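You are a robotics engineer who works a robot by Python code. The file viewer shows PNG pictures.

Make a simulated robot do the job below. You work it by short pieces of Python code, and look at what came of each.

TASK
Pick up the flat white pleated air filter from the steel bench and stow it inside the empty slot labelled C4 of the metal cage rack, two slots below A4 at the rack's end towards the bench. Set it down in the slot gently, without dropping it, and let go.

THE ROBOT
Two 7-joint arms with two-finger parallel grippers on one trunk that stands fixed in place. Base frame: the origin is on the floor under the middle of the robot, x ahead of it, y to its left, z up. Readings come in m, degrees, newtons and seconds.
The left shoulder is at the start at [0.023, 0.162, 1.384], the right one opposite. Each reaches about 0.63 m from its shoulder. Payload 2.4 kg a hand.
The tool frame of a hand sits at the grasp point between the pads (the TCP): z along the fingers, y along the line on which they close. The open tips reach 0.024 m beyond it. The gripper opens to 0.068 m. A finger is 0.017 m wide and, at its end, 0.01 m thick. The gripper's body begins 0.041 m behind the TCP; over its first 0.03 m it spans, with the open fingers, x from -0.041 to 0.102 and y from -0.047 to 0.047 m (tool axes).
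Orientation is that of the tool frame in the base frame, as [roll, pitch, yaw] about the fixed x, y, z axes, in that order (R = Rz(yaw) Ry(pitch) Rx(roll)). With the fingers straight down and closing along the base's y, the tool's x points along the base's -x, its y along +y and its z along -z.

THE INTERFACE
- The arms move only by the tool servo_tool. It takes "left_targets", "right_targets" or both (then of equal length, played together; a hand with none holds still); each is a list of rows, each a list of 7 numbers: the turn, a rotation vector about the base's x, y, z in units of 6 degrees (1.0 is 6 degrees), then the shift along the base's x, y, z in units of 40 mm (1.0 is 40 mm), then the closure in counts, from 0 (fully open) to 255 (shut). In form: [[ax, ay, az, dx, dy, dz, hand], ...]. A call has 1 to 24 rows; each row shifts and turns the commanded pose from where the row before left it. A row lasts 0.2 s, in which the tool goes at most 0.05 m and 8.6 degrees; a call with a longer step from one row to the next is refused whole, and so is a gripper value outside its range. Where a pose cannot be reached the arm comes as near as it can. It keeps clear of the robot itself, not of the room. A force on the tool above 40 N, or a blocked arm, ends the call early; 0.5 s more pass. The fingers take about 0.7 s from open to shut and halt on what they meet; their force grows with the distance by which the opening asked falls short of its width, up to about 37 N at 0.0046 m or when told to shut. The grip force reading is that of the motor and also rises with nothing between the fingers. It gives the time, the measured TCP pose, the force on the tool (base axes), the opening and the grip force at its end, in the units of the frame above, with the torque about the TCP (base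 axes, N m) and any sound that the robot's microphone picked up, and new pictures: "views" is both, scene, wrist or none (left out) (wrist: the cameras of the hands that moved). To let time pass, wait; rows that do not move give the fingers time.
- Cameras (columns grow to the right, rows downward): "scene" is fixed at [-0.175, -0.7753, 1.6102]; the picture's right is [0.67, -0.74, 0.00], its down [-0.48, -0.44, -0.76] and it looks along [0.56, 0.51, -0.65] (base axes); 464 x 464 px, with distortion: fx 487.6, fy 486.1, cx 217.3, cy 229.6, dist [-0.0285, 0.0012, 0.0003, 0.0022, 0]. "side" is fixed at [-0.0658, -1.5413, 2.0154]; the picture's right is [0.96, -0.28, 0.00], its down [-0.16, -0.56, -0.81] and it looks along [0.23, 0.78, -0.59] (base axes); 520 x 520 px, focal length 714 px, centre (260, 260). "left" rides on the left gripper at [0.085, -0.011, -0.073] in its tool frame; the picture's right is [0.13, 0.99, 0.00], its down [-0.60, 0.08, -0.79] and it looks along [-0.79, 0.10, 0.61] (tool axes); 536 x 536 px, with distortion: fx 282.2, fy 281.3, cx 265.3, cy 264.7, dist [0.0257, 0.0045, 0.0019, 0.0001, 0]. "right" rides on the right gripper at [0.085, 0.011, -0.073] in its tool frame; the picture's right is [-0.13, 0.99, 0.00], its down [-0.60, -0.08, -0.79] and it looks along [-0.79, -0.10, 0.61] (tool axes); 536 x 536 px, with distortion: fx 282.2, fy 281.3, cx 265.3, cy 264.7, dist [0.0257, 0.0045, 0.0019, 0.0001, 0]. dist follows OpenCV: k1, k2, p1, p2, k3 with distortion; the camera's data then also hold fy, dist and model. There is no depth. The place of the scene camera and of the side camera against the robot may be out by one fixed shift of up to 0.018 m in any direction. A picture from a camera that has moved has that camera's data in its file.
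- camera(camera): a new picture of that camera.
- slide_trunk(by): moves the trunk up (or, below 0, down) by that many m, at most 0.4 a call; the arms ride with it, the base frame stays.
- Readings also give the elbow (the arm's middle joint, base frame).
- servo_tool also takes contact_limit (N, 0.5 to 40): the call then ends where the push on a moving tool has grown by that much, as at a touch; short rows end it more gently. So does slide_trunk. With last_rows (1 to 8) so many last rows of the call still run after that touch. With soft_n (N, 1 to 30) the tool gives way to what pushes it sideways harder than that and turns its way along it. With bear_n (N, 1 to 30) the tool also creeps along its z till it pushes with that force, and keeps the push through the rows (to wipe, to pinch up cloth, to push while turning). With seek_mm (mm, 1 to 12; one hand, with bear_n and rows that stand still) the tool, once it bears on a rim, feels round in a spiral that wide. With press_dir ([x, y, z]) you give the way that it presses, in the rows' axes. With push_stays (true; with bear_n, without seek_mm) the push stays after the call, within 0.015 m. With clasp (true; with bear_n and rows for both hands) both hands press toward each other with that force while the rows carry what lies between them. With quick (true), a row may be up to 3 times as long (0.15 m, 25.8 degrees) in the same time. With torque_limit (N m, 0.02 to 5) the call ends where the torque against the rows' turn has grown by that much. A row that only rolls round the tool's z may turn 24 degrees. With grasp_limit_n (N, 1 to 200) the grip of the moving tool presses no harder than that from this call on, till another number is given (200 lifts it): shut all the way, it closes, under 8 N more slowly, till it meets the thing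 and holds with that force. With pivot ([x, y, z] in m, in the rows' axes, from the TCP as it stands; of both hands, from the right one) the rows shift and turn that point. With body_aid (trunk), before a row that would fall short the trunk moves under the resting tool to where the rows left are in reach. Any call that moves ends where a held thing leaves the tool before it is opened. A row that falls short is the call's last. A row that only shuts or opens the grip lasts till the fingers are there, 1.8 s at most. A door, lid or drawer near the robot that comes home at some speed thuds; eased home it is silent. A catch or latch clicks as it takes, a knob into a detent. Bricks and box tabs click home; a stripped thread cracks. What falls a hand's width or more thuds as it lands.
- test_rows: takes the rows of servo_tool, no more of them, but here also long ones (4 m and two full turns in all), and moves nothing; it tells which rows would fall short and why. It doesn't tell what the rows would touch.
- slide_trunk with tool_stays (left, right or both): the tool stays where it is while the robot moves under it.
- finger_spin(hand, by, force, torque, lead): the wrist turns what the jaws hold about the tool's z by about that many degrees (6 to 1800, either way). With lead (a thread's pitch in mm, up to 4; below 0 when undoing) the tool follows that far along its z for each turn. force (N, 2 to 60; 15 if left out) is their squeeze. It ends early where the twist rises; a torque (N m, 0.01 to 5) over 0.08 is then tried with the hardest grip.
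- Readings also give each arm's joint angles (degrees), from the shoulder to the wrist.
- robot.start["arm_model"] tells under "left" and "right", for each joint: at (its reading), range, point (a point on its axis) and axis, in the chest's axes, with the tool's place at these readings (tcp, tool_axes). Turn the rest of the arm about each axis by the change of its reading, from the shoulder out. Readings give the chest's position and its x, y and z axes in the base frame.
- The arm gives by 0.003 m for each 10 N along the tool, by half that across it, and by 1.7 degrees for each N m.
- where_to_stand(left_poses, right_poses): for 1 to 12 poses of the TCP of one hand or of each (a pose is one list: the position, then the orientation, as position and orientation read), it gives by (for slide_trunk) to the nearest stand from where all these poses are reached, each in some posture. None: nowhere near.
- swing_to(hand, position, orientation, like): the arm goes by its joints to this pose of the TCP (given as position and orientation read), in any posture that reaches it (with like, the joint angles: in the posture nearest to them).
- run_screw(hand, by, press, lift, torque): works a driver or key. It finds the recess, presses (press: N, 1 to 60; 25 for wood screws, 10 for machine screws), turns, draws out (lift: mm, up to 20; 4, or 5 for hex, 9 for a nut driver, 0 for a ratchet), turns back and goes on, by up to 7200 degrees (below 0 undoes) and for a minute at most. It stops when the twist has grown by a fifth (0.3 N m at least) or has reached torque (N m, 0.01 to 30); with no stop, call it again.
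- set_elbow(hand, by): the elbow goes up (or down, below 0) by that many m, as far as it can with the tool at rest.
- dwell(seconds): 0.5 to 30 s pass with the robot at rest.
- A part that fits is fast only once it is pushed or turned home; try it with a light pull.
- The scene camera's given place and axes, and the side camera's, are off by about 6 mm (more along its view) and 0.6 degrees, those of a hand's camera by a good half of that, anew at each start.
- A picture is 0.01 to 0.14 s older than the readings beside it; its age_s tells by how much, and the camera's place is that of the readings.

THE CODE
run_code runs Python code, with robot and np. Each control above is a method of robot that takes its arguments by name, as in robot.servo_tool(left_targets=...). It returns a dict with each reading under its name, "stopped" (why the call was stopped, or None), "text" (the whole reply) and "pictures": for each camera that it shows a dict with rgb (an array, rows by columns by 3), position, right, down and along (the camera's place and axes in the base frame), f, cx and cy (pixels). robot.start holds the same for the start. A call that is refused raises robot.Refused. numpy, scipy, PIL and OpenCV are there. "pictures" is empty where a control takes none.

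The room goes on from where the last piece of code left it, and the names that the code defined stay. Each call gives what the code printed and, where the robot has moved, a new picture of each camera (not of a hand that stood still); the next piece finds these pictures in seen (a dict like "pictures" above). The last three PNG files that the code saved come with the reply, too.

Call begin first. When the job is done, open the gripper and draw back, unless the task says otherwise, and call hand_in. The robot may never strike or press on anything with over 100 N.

Request:
begin()

```text
The code runs in /workdir/runs/start0.
t: 0.0
left_position: [0.2066, 0.1158, 1.0516]
left_orientation: [180.0, -0.1, 180.0]
left_contact_force: [-0.6, 0.2, -0.3]
left_torque: [0.01, 0.04, -0.03]
left_finger_gap: 0.0678
left_grip_force: 0.1
left_joint angles: [5.7, 34.4, -40.5, 128.6, 30.2, -106.1, 53.5]
left_elbow: [0.0604, 0.2832, 1.1815]
right_position: [0.416, -0.1784, 1.2371]
right_orientation: [-180.0, -0.2, -179.9]
right_contact_force: [0.0, -0.2, -0.6]
right_torque: [0.02, -0.02, -0.02]
right_finger_gap: 0.0681
right_grip_force: 0.0
right_joint angles: [87.5, 39.7, -79.9, 79.0, -94.0, 97.4, -141.1]
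right_elbow: [0.2223, -0.2941, 1.3765]
trunk travel left (down, up): [-0.597, 0.253]
chest position: [0.0083, 0.0004, 1.385]
chest axes: [[0.9999, -0.0002, -0.0151], [0.0002, 1.0, 0.0003], [0.0151, -0.0003, 0.9999]]
at 0 s; pictures: scene, right, left, side
```

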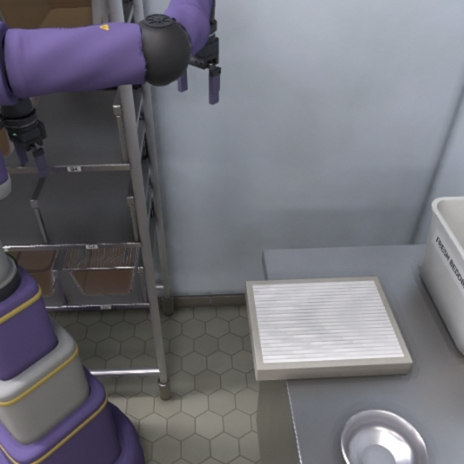

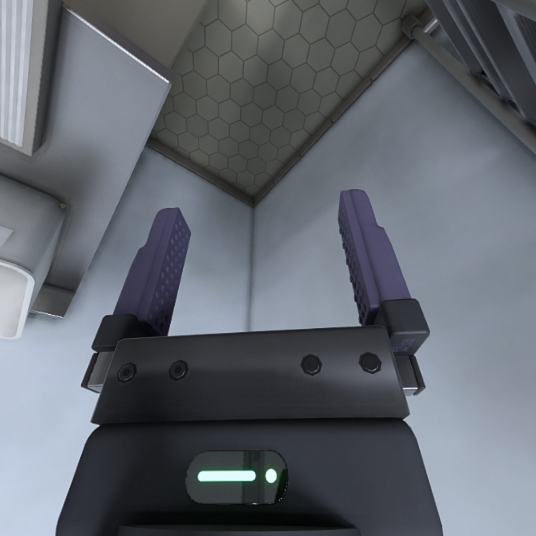

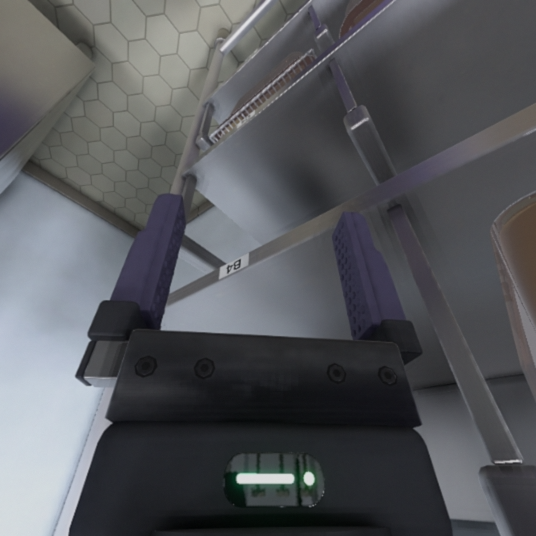

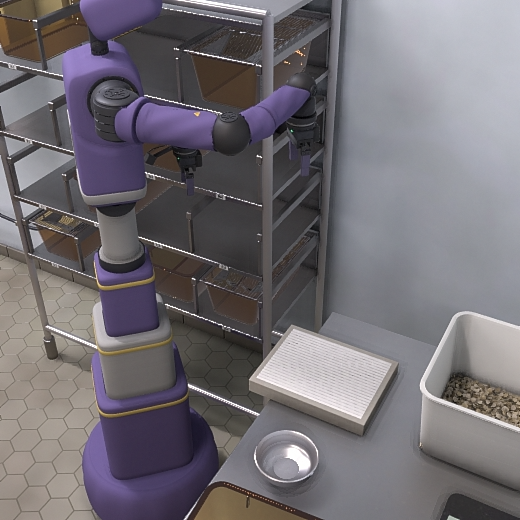

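```python
from PIL import Image
import cv2
print(robot.start.keys())
for k,p in robot.start['pictures'].items():
    print(k,{a:b for a,b in p.items() if a!='rgb'})
print(robot.start['arm_model'])
def save(p,name,s=2,crop=None):
    im=p['rgb'] if isinstance(p,dict) else p
    im=np.asarray(im).astype(np.uint8)
    if crop: im=im[crop[1]:crop[3],crop[0]:crop[2]]
    Image.fromarray(cv2.resize(im,None,fx=s,fy=s,interpolation=cv2.INTER_CUBIC)).save(name)
P0=robot.start['pictures']
save(P0['scene'],'scene.png',2.5);save(P0['side'],'side.png',2.5);save(P0['left'],'left.png',2)
```

```text
dict_keys(['stopped', 'text', 't', 'left_position', 'left_orientation', 'left_contact_force', 'left_torque', 'left_finger_gap', 'left_grip_force', 'left_joint angles', 'left_elbow', 'right_position', 'right_orientation', 'right_contact_force', 'right_torque', 'right_finger_gap', 'right_grip_force', 'right_joint angles', 'right_elbow', 'trunk travel left (down, up)', 'chest position', 'chest axes', 'pictures', 'arm_model'])
scene {'position': array([-0.175 , -0.7753,  1.6102]), 'right': array([ 0.6749, -0.7379,  0.    ]), 'down': array([-0.4803, -0.4393, -0.7591]), 'along': array([ 0.5602,  0.5124, -0.6509]), 'f': 487.6, 'cx': 217.3, 'cy': 229.6, 'fy': 486.1, 'dist': array([-0.0285,  0.0012,  0.0003,  0.0022,  0.    ]), 'model': 'radial', 'age_s': 0.056}
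right {'position': array([ 0.3302, -0.1688,  1.3101]), 'right': array([ 0.1296,  0.9916, -0.001 ]), 'down': array([ 0.6037, -0.078 ,  0.7934]), 'along': array([ 0.7867, -0.1033, -0.6087]), 'f': 282.2, 'cx': 265.3, 'cy': 264.7, 'fy': 281.3, 'dist': array([0.0257, 0.0045, 0.0019, 0.0001, 0.    ]), 'model': 'radial', 'age_s': 0.056}
left {'position': array([0.1206, 0.1041, 1.1263]), 'right': array([-1.299e-01,  9.915e-01, -1.000e-04]), 'down': array([0.605 , 0.0794, 0.7923]), 'along': array([ 0.7856,  0.1028, -0.6102]), 'f': 282.2, 'cx': 265.3, 'cy': 264.7, 'fy': 281.3, 'dist': array([0.0257, 0.0045, 0.0019, 0.0001, 0.    ]), 'model': 'radial', 'age_s': 0.045}
side {'position': array([-0.0658, -1.5413,  2.0154]), 'right': array([ 0.9601, -0.2798,  0.    ]), 'down': array([-0.1646, -0.565 , -0.8085]), 'along': array([ 0.2262,  0.7762, -0.5885]), 'f': 714.3, 'cx': 260.0, 'cy': 260.0, 'age_s': 0.071}
{'left': {'at': [5.71, 34.4, -40.55, 128.61, 30.22, -106.13, 53.46], 'range': [[-66.0, 170.0], [-23.0, 147.0], [-147.0, 147.0], [2.0, 144.0], [-164.0, 164.0], [-115.0, 115.0], [-172.0, 172.0]], 'point': [[0.0148, 0.1015, 0.0003], [0.0148, 0.1627, 0.0002], [0.0209, 0.2032, -0.0587], [0.0559, 0.2837, -0.2036], [0.1107, 0.232, -0.2047], [0.1959, 0.1161, -0.1615], [0.1968, 0.1161, -0.2165]], 'axis': [[0.0, -1.0, 0.0003], [0.9946, 0.0, 0.1033], [-0.0853, -0.5647, 0.8209], [-0.6022, -0.6272, -0.494], [-0.5671, 0.7716, -0.2883], [-0.8032, -0.5955, -0.014], [-0.0177, 0.0004, 0.9998]], 'slides': [False, False, False, False, False, False, False], 'tcp': [0.1988, 0.1161, -0.3274], 'tool_axes': [[-0.9998, -0.0001, -0.0177], [-0.0001, 1.0, -0.0004], [0.0177, -0.0004, -0.9998]]}, 'right': {'at': [87.53, 39.69, -79.91, 79.04, -94.02, 97.37, -141.09], 'range': [[-66.0, 170.0], [-23.0, 147.0], [-147.0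, 147.0], [2.0, 144.0], [-164.0, 164.0], [-115.0, 115.0], [-172.0, 172.0]], 'point': [[0.0147, -0.1007, 0.0003], [0.0147, -0.1618, 0.0003], [0.0699, -0.2076, -0.0018], [0.2153, -0.2947, -0.0029], [0.2863, -0.2709, 0.0056], [0.4019, -0.1775, 0.0268], [0.4029, -0.1775, -0.0282]], 'axis': [[0.0, -1.0, 0.0003], [-0.0393, -0.0003, -0.9992], [0.7689, -0.6386, -0.03], [-0.0731, -0.1345, 0.9882], [0.7698, 0.6224, 0.1416], [-0.6274, 0.7786, -0.0114], [0.0176, -0.0005, -0.9998]], 'slides': [False, False, False, False, False, False, False], 'tcp': [0.4048, -0.1776, -0.1391], 'tool_axes': [[-0.9998, 0.0006, -0.0176], [0.0007, 1.0, -0.0005], [0.0176, -0.0005, -0.9998]]}}
at 0 s; pictures: scene.png, side.png, left.png
```

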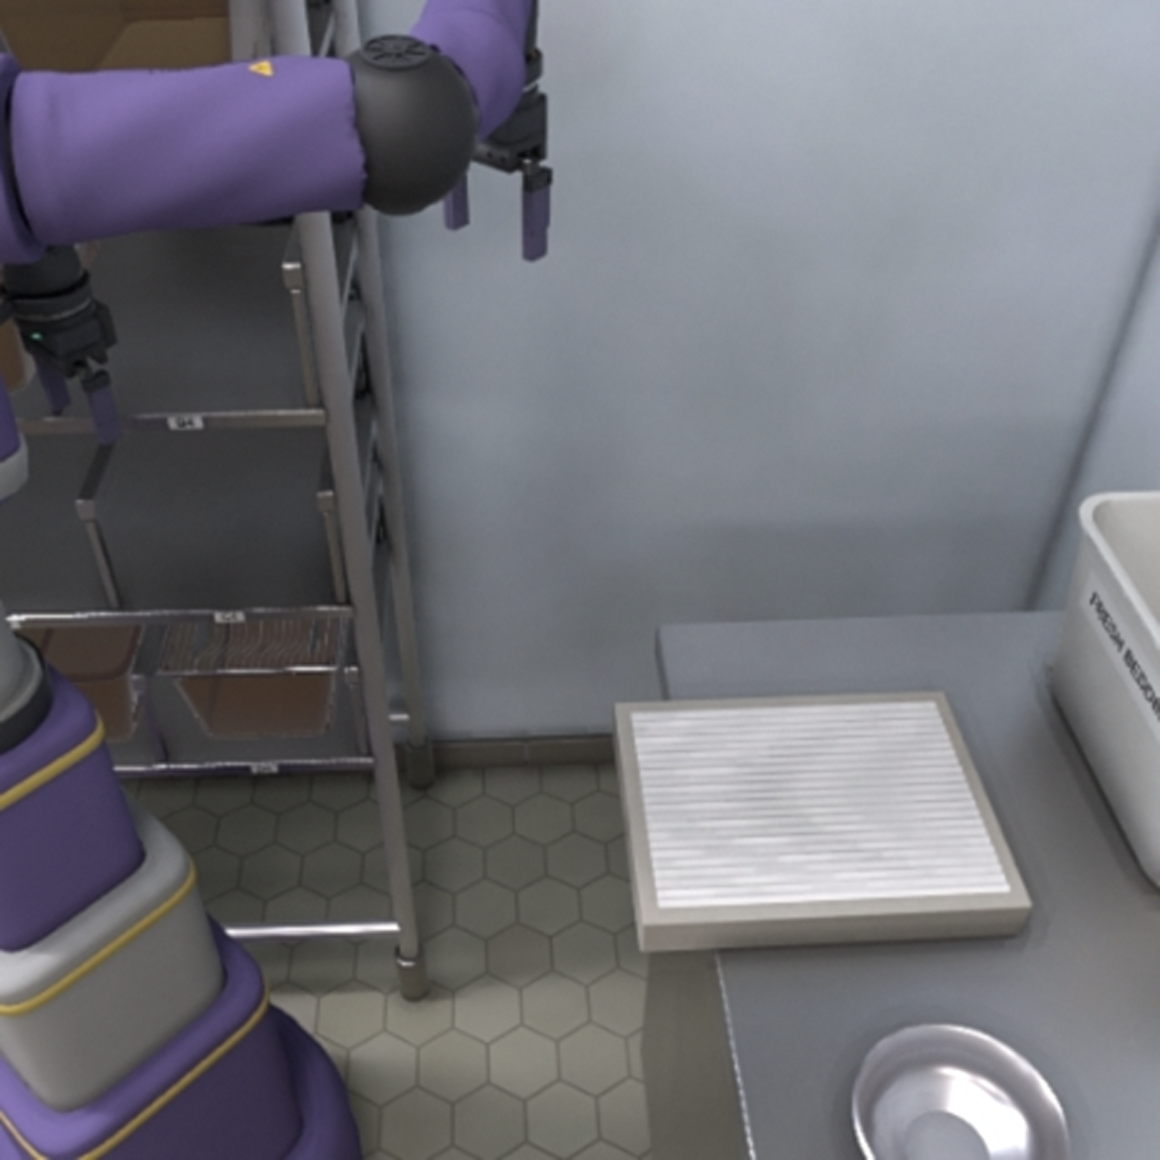

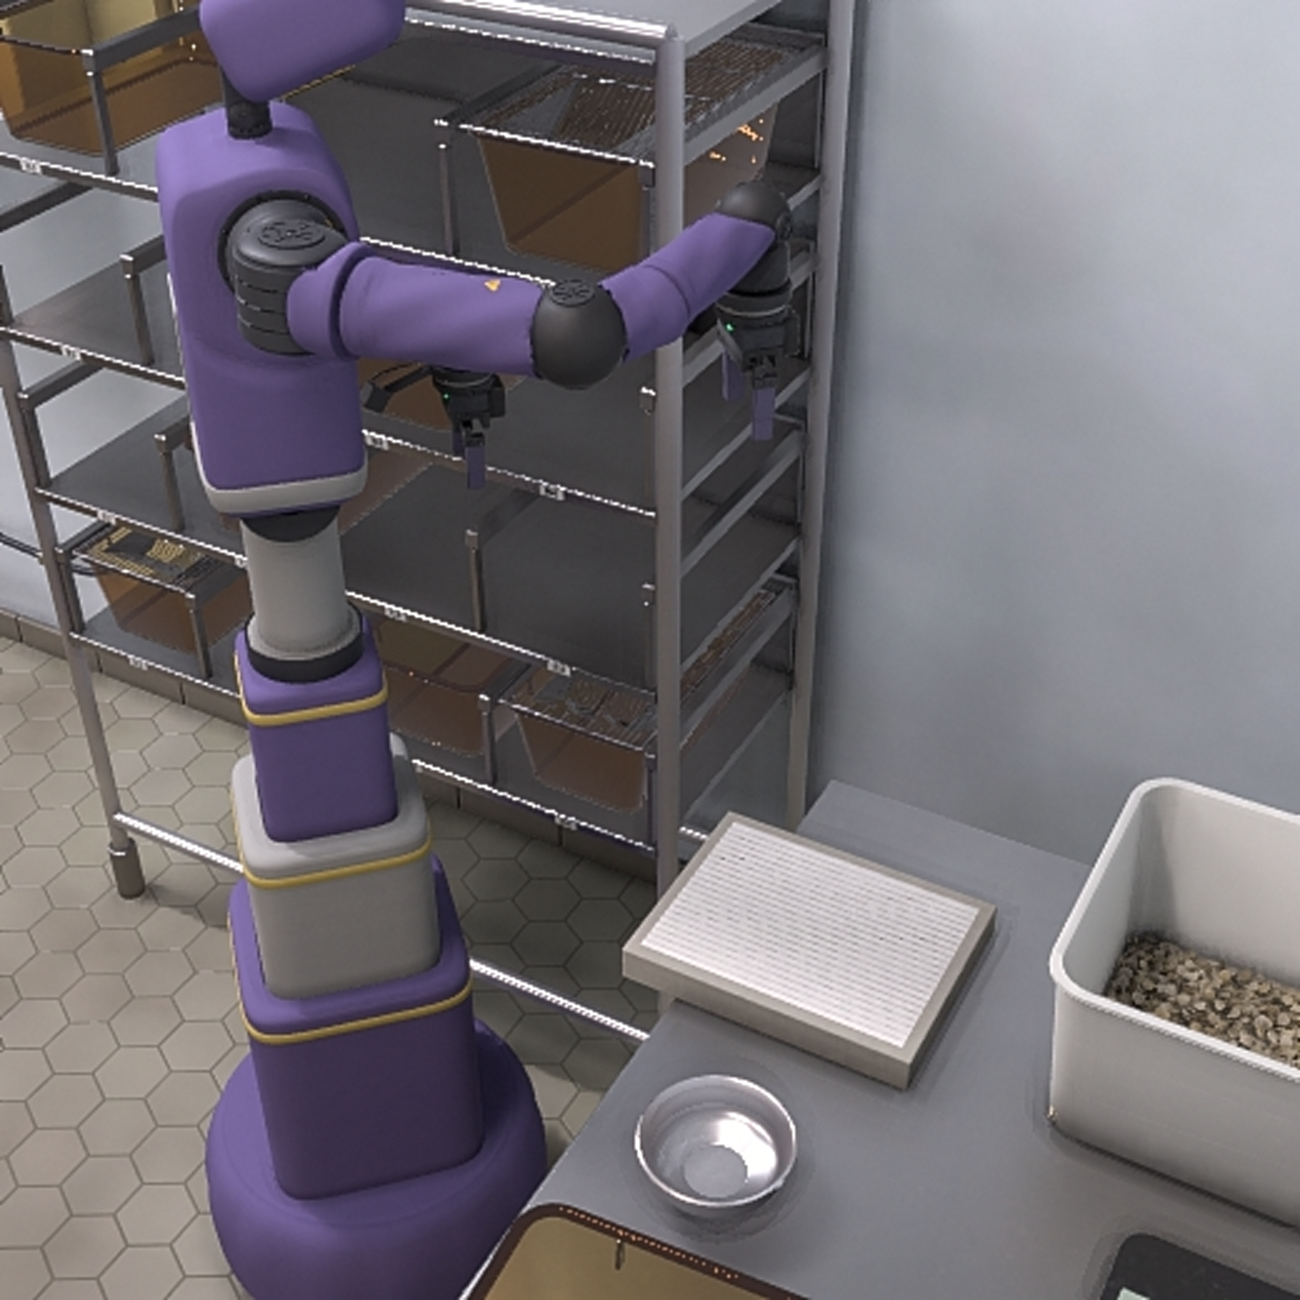

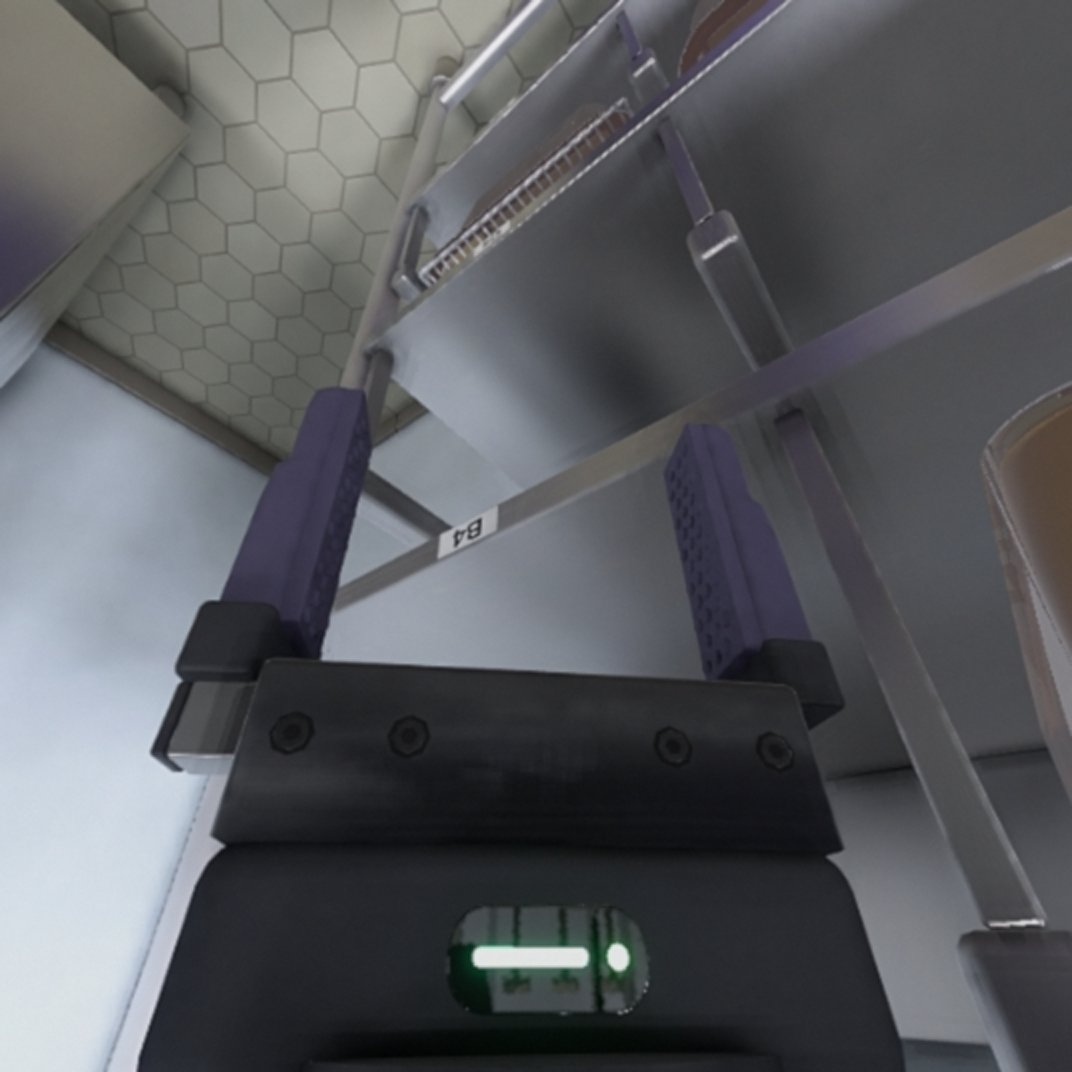

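```python
from scipy.spatial.transform import Rotation as Rot
np.set_printoptions(precision=4,suppress=True)
def KD(p):
    K=np.array([[p['f'],0,p['cx']],[0,p.get('fy',p['f']),p['cy']],[0,0,1.]])
    return K,np.array(p.get('dist',np.zeros(5)),float)
def ray(p,uv,s=1,off=(0,0)):
    u=(uv[0]+.5)/s-.5+off[0]; v=(uv[1]+.5)/s-.5+off[1]
    K,D=KD(p)
    x,y=cv2.undistortPoints(np.array([[[u,v]]],float),K,D)[0,0]
    d=x*np.array(p['right'])+y*np.array(p['down'])+np.array(p['along'])
    return np.array(p['position']),d/np.linalg.norm(d)
def tri(*rays):
    A=np.zeros((3,3));b=np.zeros(3)
    for o,d in rays:
        M=np.eye(3)-np.outer(d,d);A+=M;b+=M@o
    x=np.linalg.solve(A,b)
    return x,[round(float(np.linalg.norm(np.cross(x-o,d))),4) for o,d in rays]
def onz(r,z):
    o,d=r;return o+d*(z-o[2])/d[2]
def proj(p,X):
    X=np.atleast_2d(X)-p['position'];K,D=KD(p)
    c=np.c_[X@p['right'],X@p['down'],X@p['along']]
    return cv2.projectPoints(c,np.zeros(3),np.zeros(3),K,D)[0][:,0]
S,D_=P0['scene'],P0['side']
for n,a,b in [('f1',(615,703),(729,813)),('f2',(944,691),(997,905)),('f3',(1031,905),(909,1063)),('f4',(638,924),(623,950)),('f4b',(641,951),(624,975)),('f3b',(1025,934),(906,1088)),
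  ('B4',(185,423),(551,491)),('C4',(229,617),(559,667)),('D4',(264,768),(566,823)),('C3',(12,622),(395,613)),('bench',(658,625),(832,780)),('postCl',(87,507),(472,537)),('postCr',(325,498),(648,590)),('postClbot',(113,607),(479,630)),('postBr',(292,270),(648,398)),('rf',(536,260),(763,438)),('rf2',(457,228),(731,398)),('lf',(108,443),(476,487))]:
    print(n,tri(ray(S,a,2.5),ray(D_,b,2.5)))
print(tri(ray(S,(185,423),2.5),ray(D_,(551,491),2.5),ray(P0['left'],(468,532),2)))
print(tri(ray(S,(87,507),2.5),ray(D_,(472,537),2.5),ray(P0['left'],(715,240),2)))
```

```text
f1 (array([ 0.3469, -0.373 ,  0.9237]), [0.006, 0.006])
f2 (array([ 0.5301, -0.5551,  0.9256]), [0.0069, 0.0069])
f3 (array([ 0.3886, -0.6958,  0.9267]), [0.0053, 0.0053])
f4 (array([ 0.2061, -0.5115,  0.9226]), [0.0061, 0.0061])
f4b (array([ 0.205 , -0.5167,  0.898 ]), [0.0063, 0.0063])
f3b (array([ 0.3859, -0.6999,  0.9017]), [0.0062, 0.0062])
B4 (array([0.3009, 0.1136, 0.9917]), [0.0085, 0.0085])
C4 (array([0.2967, 0.1009, 0.7593]), [0.0097, 0.0097])
D4 (array([0.2958, 0.0959, 0.522 ]), [0.009, 0.009])
C3 (array([0.127 , 0.2268, 0.7872]), [0.0081, 0.0081])
bench (array([ 0.4706, -0.3197,  0.8894]), [0.007, 0.007])
postCl (array([0.2225, 0.1962, 0.8955]), [0.0086, 0.0086])
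postCr (array([0.3872, 0.0307, 0.8982]), [0.0081, 0.0081])
postClbot (array([0.2236, 0.2074, 0.7557]), [0.0086, 0.0086])
postBr (array([0.3928, 0.0416, 1.133 ]), [0.0056, 0.0056])
rf (array([ 0.4259, -0.2152,  1.2166]), [0.0075, 0.0075])
rf2 (array([ 0.4215, -0.1377,  1.2185]), [0.0071, 0.0071])
lf (array([0.2141, 0.0932, 1.0229]), [0.0086, 0.0086])
(array([0.2965, 0.1037, 0.9967]), [0.0071, 0.0101, 0.0031])
(array([0.2199, 0.1903, 0.899 ]), [0.0078, 0.0094, 0.0021])
at 0 s; pictures: none, as the robot has not moved
```

```python
AM=robot.start['arm_model']
last=dict(robot.start)
def fk(hand,q,cp=None,ca=None):
    m=AM[hand]
    cp=np.array(last['chest position'] if cp is None else cp,float); ca=np.array(last['chest axes'] if ca is None else ca,float)
    R=np.eye(3);t=np.zeros(3);pts=[];axs=[]
    for i in range(7):
        p=np.array(m['point'][i]);a=np.array(m['axis'][i]);a=a/np.linalg.norm(a)
        pts.append(R@p+t);axs.append(R@a)
        Ri=Rot.from_rotvec(a*np.radians(q[i]-m['at'][i])).as_matrix()
        t=t+R@(p-Ri@p);R=R@Ri
    tcp=R@np.array(m['tcp'])+t;Rt=R@np.array(m['tool_axes']).T
    C=ca.T
    return np.array([C@p+cp for p in pts]),C@tcp+cp,C@Rt
for h in('left','right'):
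    pts,tcp,Rt=fk(h,AM[h]['at']);print(pts,tcp,Rt)
    print(fk(h,[0,0,0,0,0,0,0]))
NN=np.array([.7071,.7071,0]);TT=np.array([.7071,-.7071,0]);ZZ=np.array([0,0,1.])
r=robot.test_rows(left_targets=[[0,0,0,0,-0.5,0.5,0]]*4);print(r)
def Rh(yaw,pitch=0,camright=True):
    y=np.radians(yaw);p=np.radians(pitch)
    z=np.array([np.cos(y)*np.cos(p),np.sin(y)*np.cos(p),-np.sin(p)])
    x=np.array([np.sin(y),-np.cos(y),0])*(1 if camright else -1)
    return np.c_[x,np.cross(z,x),z]
def rpy(R): return Rot.from_matrix(R).as_euler('xyz',degrees=True)
for cr in (True,False):
  for nm,p,yw in [('grasp',[.28,-.45,.91],-45),('grasp2',[.24,-.49,.91],-20),('end',0.28*NN+0.136*TT+.79*ZZ,45),('mid',0.12*NN+0.15*TT+.8*ZZ,55),('end2',0.28*NN+0.19*TT+.79*ZZ,70),('st2',0.07*NN+0.27*TT+.81*ZZ,90)]:
    print(cr,nm,robot.where_to_stand(right_poses=[list(map(float,p))+list(map(float,rpy(Rh(yw,0,cr))))])['text'])
```

```text
[[0.0231 0.1019 1.3851]
 [0.0231 0.1631 1.385 ]
 [0.0284 0.2036 1.3261]
 [0.0612 0.2841 1.1807]
 [0.1159 0.2324 1.1787]
 [0.2018 0.1165 1.2206]
 [0.2018 0.1165 1.1656]] [0.2022 0.1166 1.0547] [[-1.      0.0001  0.0026]
 [ 0.0001  1.     -0.0001]
 [-0.0026 -0.0001 -1.    ]]
(array([[0.0231, 0.1019, 1.3851],
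       [0.0231, 0.1631, 1.385 ],
       [0.0223, 0.1631, 1.3133],
       [0.0465, 0.1631, 1.1456],
       [0.0196, 0.1631, 1.0753],
       [0.0178, 0.1631, 0.9251],
       [0.0171, 0.163 , 0.8701]]), array([0.0158, 0.1631, 0.7592]), array([[-0.9999,  0.0001, -0.0114],
       [ 0.0001,  1.    , -0.0001],
       [ 0.0114, -0.0001, -0.9999]]))
[[ 0.023  -0.1003  1.385 ]
 [ 0.023  -0.1614  1.385 ]
 [ 0.0781 -0.2072  1.3821]
 [ 0.2235 -0.2943  1.3788]
 [ 0.2946 -0.2706  1.3862]
 [ 0.4105 -0.1772  1.4057]
 [ 0.4107 -0.1772  1.3507]] [ 0.4109 -0.1772  1.2397] [[-1.      0.0009  0.0025]
 [ 0.0008  1.     -0.0002]
 [-0.0025 -0.0002 -1.    ]]
(array([[ 0.023 , -0.1003,  1.385 ],
       [ 0.023 , -0.1614,  1.385 ],
       [ 0.0222, -0.1614,  1.3133],
       [ 0.0465, -0.1614,  1.1455],
       [ 0.0195, -0.1614,  1.0752],
       [ 0.0179, -0.1613,  0.9251],
       [ 0.0172, -0.1613,  0.8701]]), array([ 0.0159, -0.1613,  0.7591]), array([[-0.9999,  0.0001, -0.0113],
       [ 0.    ,  1.    ,  0.0002],
       [ 0.0113,  0.0002, -0.9999]]))
{'stopped': None, 'text': 'every row is in reach', 'every row is in reach': '', 'pictures': {}}
True grasp by: -0.2
True grasp2 by: -0.3
True end by: -0.3
True mid by: -0.3
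True end2 by: -0.4
True st2 by: -0.3
False grasp by: -0.2
False grasp2 by: -0.3
False end by: -0.3
False mid by: -0.3
False end2 by: -0.4
False st2 by: -0.3
at 0 s; pictures: scene, side
```

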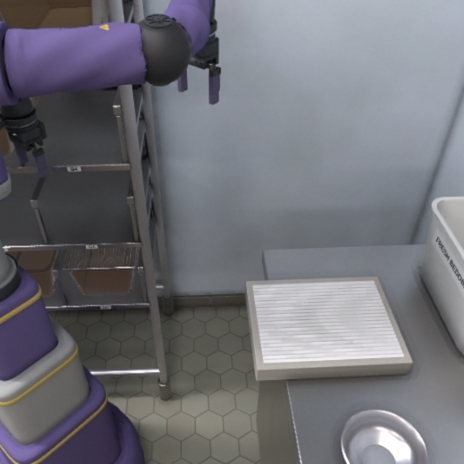

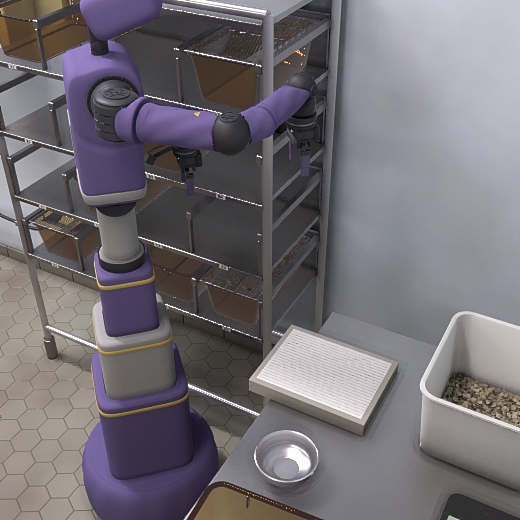

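```python
def overlay(p,segs,name,s=2.5,crop=None):
    im=cv2.resize(np.asarray(p['rgb']).astype(np.uint8),None,fx=s,fy=s,interpolation=cv2.INTER_CUBIC).copy()
    for poly,col in segs:
        poly=np.array(poly,float)
        pts=np.vstack([np.linspace(poly[i],poly[i+1],12) for i in range(len(poly)-1)])
        c=(pts-p['position'])@p['along'];rr=np.hypot((pts-p['position'])@p['right'],(pts-p['position'])@p['down'])
        ok=(c>0.01)&(rr<1.6*c)
        uv=(proj(p,pts)+.5)*s-.5
        for i in range(len(uv)-1):
            if ok[i] and ok[i+1]: cv2.line(im,tuple(np.round(uv[i]*8).astype(int).tolist()),tuple(np.round(uv[i+1]*8).astype(int).tolist()),col,1,cv2.LINE_AA,3)
    if crop: im=im[int(crop[1]*s):int(crop[3]*s),int(crop[0]*s):int(crop[2]*s)]
    Image.fromarray(im).save(name)
def rect(x0,x1,y0,y1,z): return [(x0,y0,z),(x1,y0,z),(x1,y1,z),(x0,y1,z),(x0,y0,z)]
def circ(r,z,c=(0,0)): return [(c[0]+r*np.cos(a),c[1]+r*np.sin(a),z) for a in np.linspace(0,2*np.pi,25)]
segs=[([(0,0,0),(0,0,1.5)],(255,0,0))]
for z in np.arange(0.4,1.5,0.1): segs.append((rect(-.08,.08,-.08,.08,z),(0,255,0) if round(z*10)%2==0 else (255,255,0)))
overlay(D_,segs,'a.png',3,(0,0,300,520))
overlay(S,segs,'b.png',3,(0,0,250,464))
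for n,a,b in [('pb_top_corner',(95,722),(383,695)),('grey corner',(190,870),(425,848)),('low corner',(265,990),(467,985)),('torso bot',(24,455),(362,470))]:
    print(n,tri(ray(S,a,2.5),ray(D_,b,2.5)))
```

```text
pb_top_corner (array([ 0.0751, -0.0552,  0.8854]), [0.0057, 0.0057])
grey corner (array([ 0.0964, -0.0996,  0.7059]), [0.0061, 0.0061])
low corner (array([ 0.1208, -0.134 ,  0.5194]), [0.0095, 0.0095])
torso bot (array([ 0.0777, -0.0826,  1.1642]), [0.009, 0.009])
at 0 s; pictures: a.png, b.png
```

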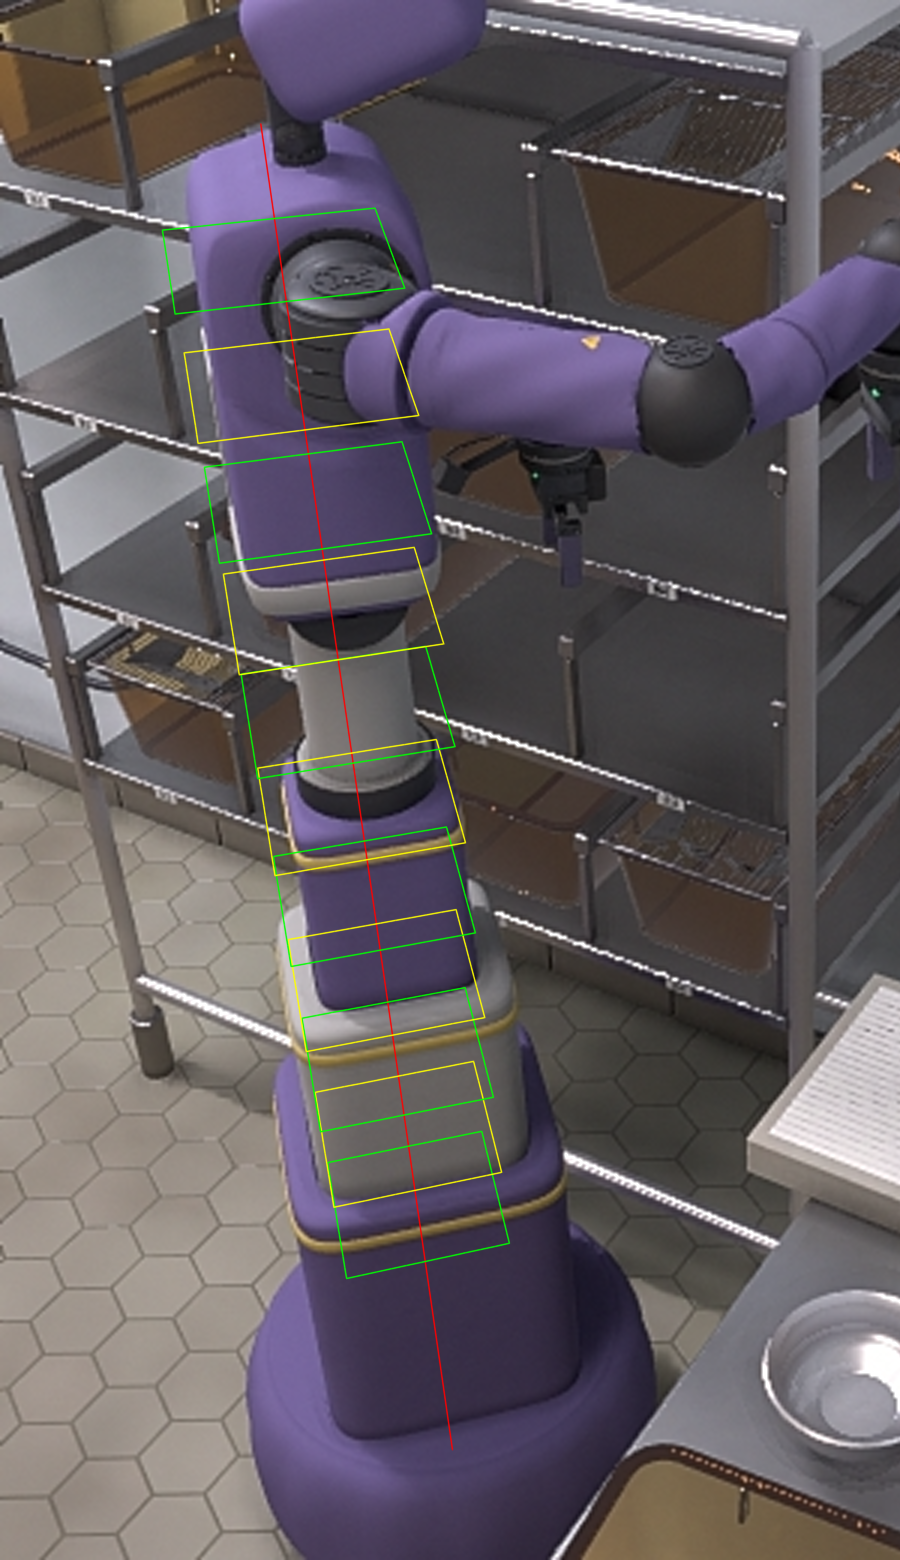

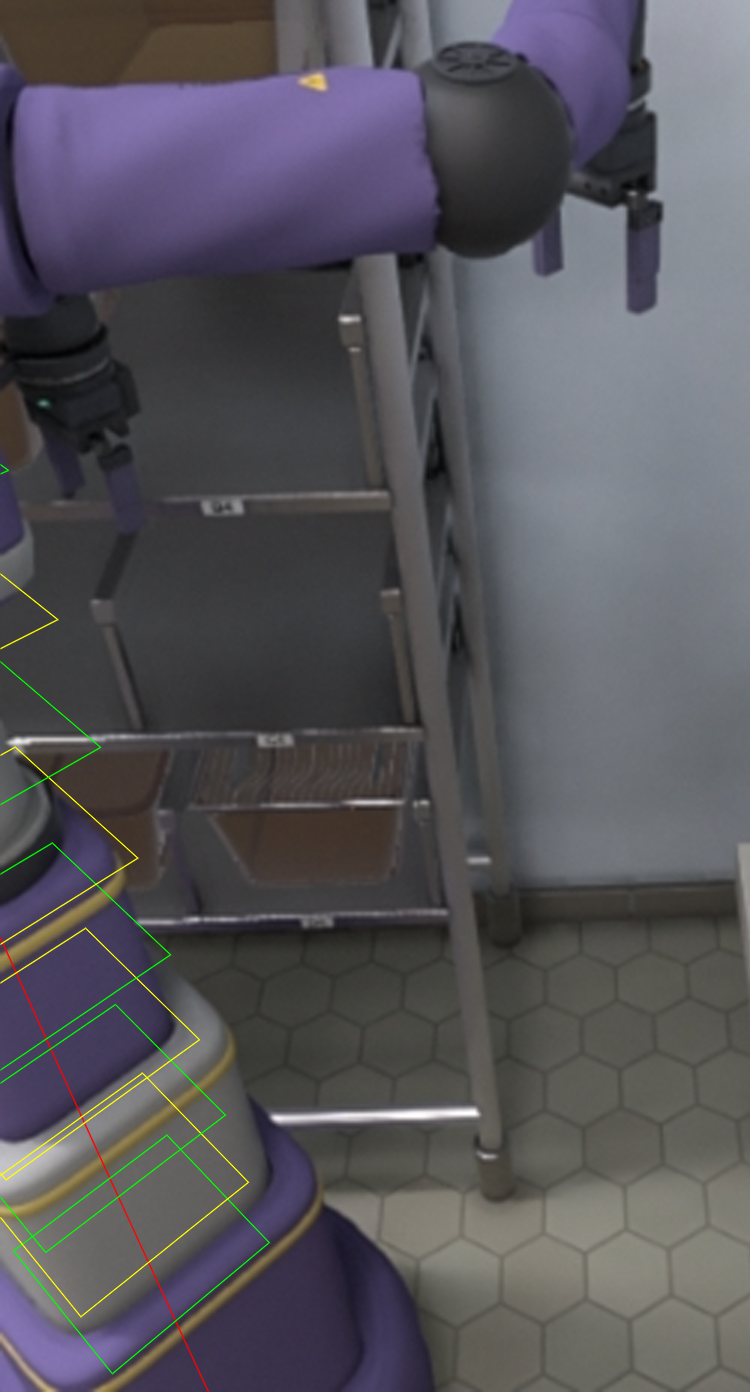

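```python
from scipy.optimize import least_squares
def nt(p):
    p=np.asarray(p);return np.stack([p@NN,p@TT,p@ZZ],-1)
def B(n,t,z): return n*NN+t*TT+z*ZZ
def spheres(hand,q,cp=None):
    pts,tcp,R=fk(hand,q,cp)
    s=[]
    for a in np.linspace(0.35,1,5): s.append((*(pts[1]+(pts[3]-pts[1])*a),0.042))
    for a in np.linspace(0.2,1,5): s.append((*(pts[3]+(pts[5]-pts[3])*a),0.037))
    for l,r in [((0,0,-.125),.04),((0,0,-.09),.045),((0,.022,-.055),.035),((0,-.022,-.055),.035),((.05,0,-.085),.025),((.085,0,-.075),.028),((0,.04,-.015),.014),((0,-.04,-.015),.014),((0,.039,.015),.012),((0,-.039,.015),.012)]:
        s.append((*(tcp+R@np.array(l)),r))
    return np.array(s),pts,tcp,R
def sdbox(p,lo,hi,r=0):
    c=(np.array(lo)+hi)/2;h=(np.array(hi)-lo)/2-r
    d=np.abs(p-c)-h
    return np.linalg.norm(np.maximum(d,0),axis=-1)+np.minimum(d.max(-1),0)-r
def body_sd(p,cz):
    dz=cz-1.385
    d1=sdbox(p,(-.07,-.1,1.125+dz),(.088,.1,1.47+dz),.025)
    d2=np.maximum(np.hypot(p[:,0]-.005,p[:,1])-.052,p[:,2]-1.14-dz)
    d3=sdbox(p,(-.075,-.075,0),(.075,.075,.93+dz),.02)
    d4=sdbox(p,(-.1,-.1,0),(.1,.1,.73+dz*2/3),.025)
    d5=sdbox(p,(-.125,-.125,0),(.125,.125,.55+dz/3),.03)
    return np.min([d1,d2,d3,d4,d5],0)
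NF=0.278
def rack_sd(p): return sdbox(nt(p),(NF,-.75,0),(.7,.295,1.5))
def bench_sd(p): return sdbox(nt(p),(-1.5,.55,0),(.11,1.3,.9))
def clear(hand,q,cz=None):
    cp=np.array(last['chest position'],float)
    if cz is not None: cp[2]=cz
    s,pts,tcp,R=spheres(hand,q,cp)
    return rack_sd(s[:,:3])-s[:,3],body_sd(s[:,:3],cp[2])-s[:,3],bench_sd(s[:,:3])-s[:,3]
qL=np.array(last['left_joint angles'])
print([c.round(3) for c in clear('left',qL)])
print(nt(np.array([[.4706,-.3197,.889],[.3469,-.373,.92],[.2061,-.5115,.92],[.5301,-.5551,.92],[.3886,-.6958,.92]])))
def ik(hand,p,R,q0,cz=None,wreg=0.0003,mr=0.05,mb=0.025,wc=1.0,wR=0.3,wp=3,mask=None):
    cp=np.array(last['chest position'],float)
    if cz is not None: cp[2]=cz
    rg=np.array(AM[hand]['range'])
    def f(q):
        s,pts,tcp,Rt=spheres(hand,q,cp)
        a=np.maximum(0,mr-(rack_sd(s[:,:3])-s[:,3]))
        if mask is not None: a=a*mask
        b=np.maximum(0,mb-(body_sd(s[:,:3],cp[2])-s[:,3]));b[:1]=0
        return np.r_[wp*(tcp-p),wR*Rot.from_matrix(Rt@R.T).as_rotvec(),wreg*(q-q0),wc*a,wc*b]
    o=least_squares(f,np.clip(q0,rg[:,0]+5.1,rg[:,1]-5.1),bounds=(rg[:,0]+5,rg[:,1]-5),x_scale=30)
    pts,tcp,Rt=fk(hand,o.x,cp)
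    return o.x,np.linalg.norm(tcp-p),np.degrees(Rot.from_matrix(Rt@R.T).magnitude())
def Rd(yaw): return Rot.from_euler('z',yaw,degrees=True).as_matrix()@np.diag([-1.,1,-1])
print(nt(np.array(last['left_position'])))
q=qL;planL=[]
for n,t,z,yw in [(.205,.07,1.03,-5),(.2,.07,.97,-15),(.195,.05,.92,-30),(.19,.0,.88,-45),(.18,-.06,.85,-45),(.16,-.13,.82,-45),(.12,-.2,.8,-45)]:
    q,e,er=ik('left',B(n,t,z),Rd(yw),q,wreg=0.0001);planL.append(q)
    c=clear('left',q);print(q.round(0),round(e,4),round(er,1),'rack',c[0].min().round(3),c[0].argmin(),'body',c[1][1:].min().round(3),c[1][1:].argmin()+1,nt(fk('left',q)[0][3]))
```

```text
[array([ 0.065,  0.047,  0.028,  0.01 , -0.008,  0.001,  0.004,  0.008,
        0.012,  0.016,  0.013,  0.008,  0.002,  0.033,  0.063,  0.085,
        0.01 ,  0.067,  0.013,  0.068]), array([0.063, 0.083, 0.103, 0.122, 0.142, 0.116, 0.09 , 0.074, 0.072,
       0.083, 0.08 , 0.075, 0.098, 0.086, 0.049, 0.018, 0.141, 0.122,
       0.158, 0.141]), array([0.747, 0.74 , 0.735, 0.732, 0.731, 0.699, 0.662, 0.627, 0.593,
       0.56 , 0.536, 0.514, 0.527, 0.493, 0.557, 0.57 , 0.549, 0.485,
       0.542, 0.478])]
[[ 0.1067  0.5588  0.889 ]
 [-0.0185  0.509   0.92  ]
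 [-0.2159  0.5074  0.92  ]
 [-0.0177  0.7673  0.92  ]
 [-0.2172  0.7668  0.92  ]]
[0.228  0.0642 1.0516]
[  -4.   22.  -38.  124.   13. -106.   40.] 0.0067 2.1 rack 0.03 12 body 0.013 15 [ 0.1861 -0.1493  1.1562]
[ -4.  23. -42. 110.  12. -91.  31.] 0.0062 1.5 rack 0.032 12 body 0.029 7 [ 0.186  -0.1513  1.1566]
[ -5.  24. -45.  99.  12. -78.  17.] 0.0053 1.0 rack 0.033 12 body 0.037 7 [ 0.186  -0.1601  1.1588]
[-10.  29. -47.  92.  11. -64.   3.] 0.0041 0.6 rack 0.036 12 body 0.034 17 [ 0.186  -0.1862  1.1675]
[-16.  33. -47.  85.  10. -50.   3.] 0.0015 0.3 rack 0.043 12 body 0.044 13 [ 0.1808 -0.2118  1.1784]
[-23.  33. -47.  73.   6. -33.   5.] 0.0 0.0 rack 0.061 12 body 0.079 13 [ 0.1658 -0.2285  1.1852]
[-31.  26. -39.  56.  -6. -16.   7.] 0.0 0.0 rack 0.101 12 body 0.068 1 [ 0.1271 -0.2335  1.1857]
at 0 s; pictures: none, as the robot has not moved
```

```python
def upd(r,h=None,quiet=False):
    for k,v in r.items():
        if k not in('pictures',): last[k]=v
    if not quiet:
        for hh in ([h] if h else ['left','right']):
            print(hh,'stop',r.get('stopped'),'pos',np.array(r[hh+'_position']),'nt',nt(np.array(r[hh+'_position'])),'ori',r[hh+'_orientation'],'F',r[hh+'_contact_force'],'T',r[hh+'_torque'],'gap',r[hh+'_finger_gap'],r[hh+'_grip_force'],'q',r[hh+'_joint angles'],'elb nt',nt(np.array(r[hh+'_elbow'])),'cz',r['chest position'][2])
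    for k in r:
        if 'sound' in k or 'heard' in k: print(k,r[k])
    return r
def swing(hand,q):
    pts,tcp,R=fk(hand,q)
    return upd(robot.swing_to(hand=hand,position=[float(x) for x in tcp],orientation=[float(x) for x in rpy(R)],like=[float(x) for x in q]),hand)
PIC={}
def snap(cam,name=None):
    p=robot.camera(camera=cam)['pictures'][cam]
    if name: PIC[name]=p
    return p
for i in (0,1):
    r=swing('left',planL[i]);print(r['text']);snap('left','L%d'%i)
```

```text
left stop None pos [0.1926 0.0899 1.0286] nt [0.1998 0.0726 1.0286] ori [178.8, 1.5, 175.4] F [0.9, 0.0, 0.3] T [0.0, 0.01, -0.01] gap 0.0678 0.1 q [-4.0, 22.4, -37.8, 125.4, 13.0, -106.5, 40.4] elb nt [ 0.185  -0.1505  1.157 ] cz 1.3845
t: 1.1
left_position: [0.1926, 0.0899, 1.0286]
left_orientation: [178.8, 1.5, 175.4]
left_contact_force: [0.9, 0.0, 0.3]
left_torque: [0.0, 0.01, -0.01]
left_finger_gap: 0.0678
left_grip_force: 0.1
left_joint angles: [-4.0, 22.4, -37.8, 125.4, 13.0, -106.5, 40.4]
left_elbow: [0.0244, 0.2373, 1.157]
right_position: [0.4162, -0.178, 1.2372]
right_orientation: [-180.0, -0.3, -179.9]
right_contact_force: [-1.1, 0.1, -0.1]
right_torque: [-0.03, 0.02, 0.0]
right_finger_gap: 0.0681
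right_grip_force: 0.2
right_joint angles: [87.6, 39.6, -79.9, 78.9, -93.9, 97.5, -141.1]
right_elbow: [0.2232, -0.2972, 1.3777]
trunk travel left (down, up): [-0.597, 0.253]
chest position: [0.0084, 0.0004, 1.3845]
chest axes: [[0.9999, 0.0, -0.0153], [0.0, 1.0, 0.0003], [0.0153, -0.0003, 0.9999]]
left stop None pos [0.1871 0.0872 0.9696] nt [0.194  0.0706 0.9696] ori [178.5, 0.6, 165.6] F [0.8, -0.7, -0.1] T [-0.01, 0.0, 0.01] gap 0.0678 0.2 q [-4.1, 23.5, -42.9, 111.4, 11.9, -91.5, 32.2] elb nt [ 0.1875 -0.1546  1.1584] cz 1.3845
t: 2.7
left_position: [0.1871, 0.0872, 0.9696]
left_orientation: [178.5, 0.6, 165.6]
left_contact_force: [0.8, -0.7, -0.1]
left_torque: [-0.01, 0.0, 0.01]
left_finger_gap: 0.0678
left_grip_force: 0.2
left_joint angles: [-4.1, 23.5, -42.9, 111.4, 11.9, -91.5, 32.2]
left_elbow: [0.0233, 0.2419, 1.1584]
right_position: [0.4156, -0.1783, 1.2373]
right_orientation: [-180.0, -0.2, -179.9]
right_contact_force: [-0.2, -0.8, 0.1]
right_torque: [0.0, -0.02, -0.04]
right_finger_gap: 0.0681
right_grip_force: 0.1
right_joint angles: [87.6, 39.6, -79.9, 79.0, -93.9, 97.5, -141.1]
right_elbow: [0.2214, -0.294, 1.379]
trunk travel left (down, up): [-0.597, 0.253]
chest position: [0.0079, -0.0, 1.3845]
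chest axes: [[0.9999, 0.0, -0.0149], [0.0, 1.0, 0.0006], [0.0149, -0.0006, 0.9999]]
at 3 s; pictures: scene, left, side
```

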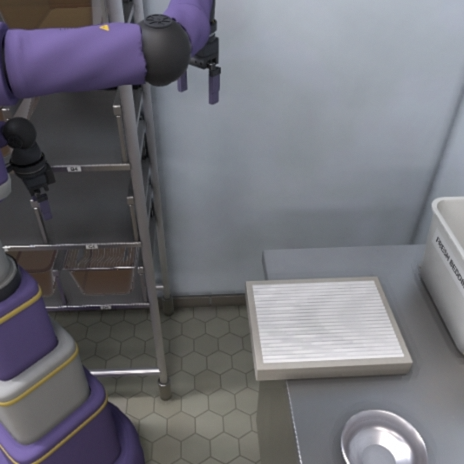

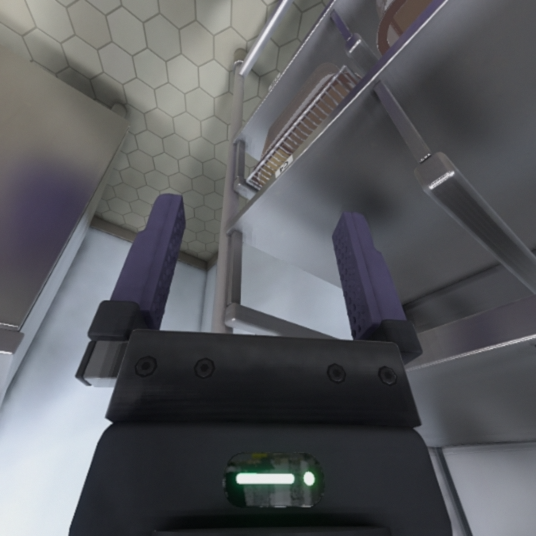

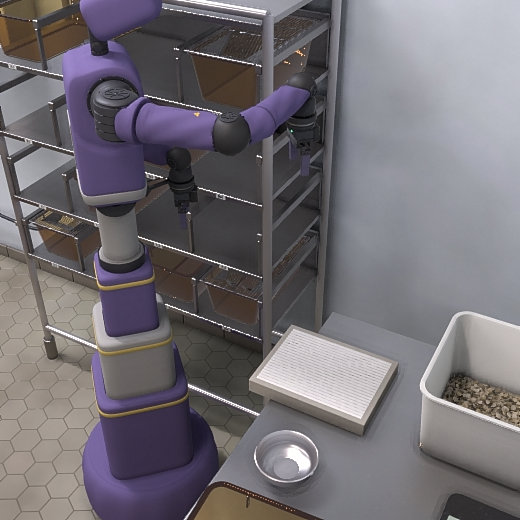

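```python
for i in (2,3,4):
    r=swing('left',planL[i]);snap('left','L%d'%i)
save(PIC['L1'],'a.png',2.5,(130,0,536,400));save(PIC['L2'],'b.png',2.5,(130,0,536,400));save(PIC['L3'],'c.png',2.5,(130,0,536,400))
```

```text
left stop None pos [0.1691 0.0971 0.9201] nt [0.1882 0.0509 0.9201] ori [178.9, 0.2, 150.2] F [-0.3, 0.6, -0.4] T [0.01, 0.02, -0.02] gap 0.0678 0.0 q [-5.9, 24.9, -45.5, 100.3, 11.4, -77.9, 17.3] elb nt [ 0.1859 -0.1626  1.1563] cz 1.3835
left stop None pos [0.1308 0.1307 0.8776] nt [0.1849 0.0001 0.8776] ori [179.3, 0.0, 135.1] F [0.1, -0.5, 0.3] T [-0.03, 0.01, 0.02] gap 0.0678 0.1 q [-11.1, 29.4, -46.9, 92.9, 10.7, -63.4, 3.0] elb nt [ 0.1838 -0.1903  1.167 ] cz 1.3838
left stop None pos [0.0836 0.1683 0.8495] nt [ 0.1781 -0.0599  0.8495] ori [179.9, -0.2, 135.2] F [0.5, -0.6, -0.3] T [0.0, -0.03, -0.03] gap 0.0678 0.0 q [-17.4, 33.2, -46.6, 85.8, 9.7, -49.6, 3.3] elb nt [ 0.1777 -0.2119  1.1804] cz 1.3845
at 6 s; pictures: scene, left, side, a.png, b.png, c.png
```

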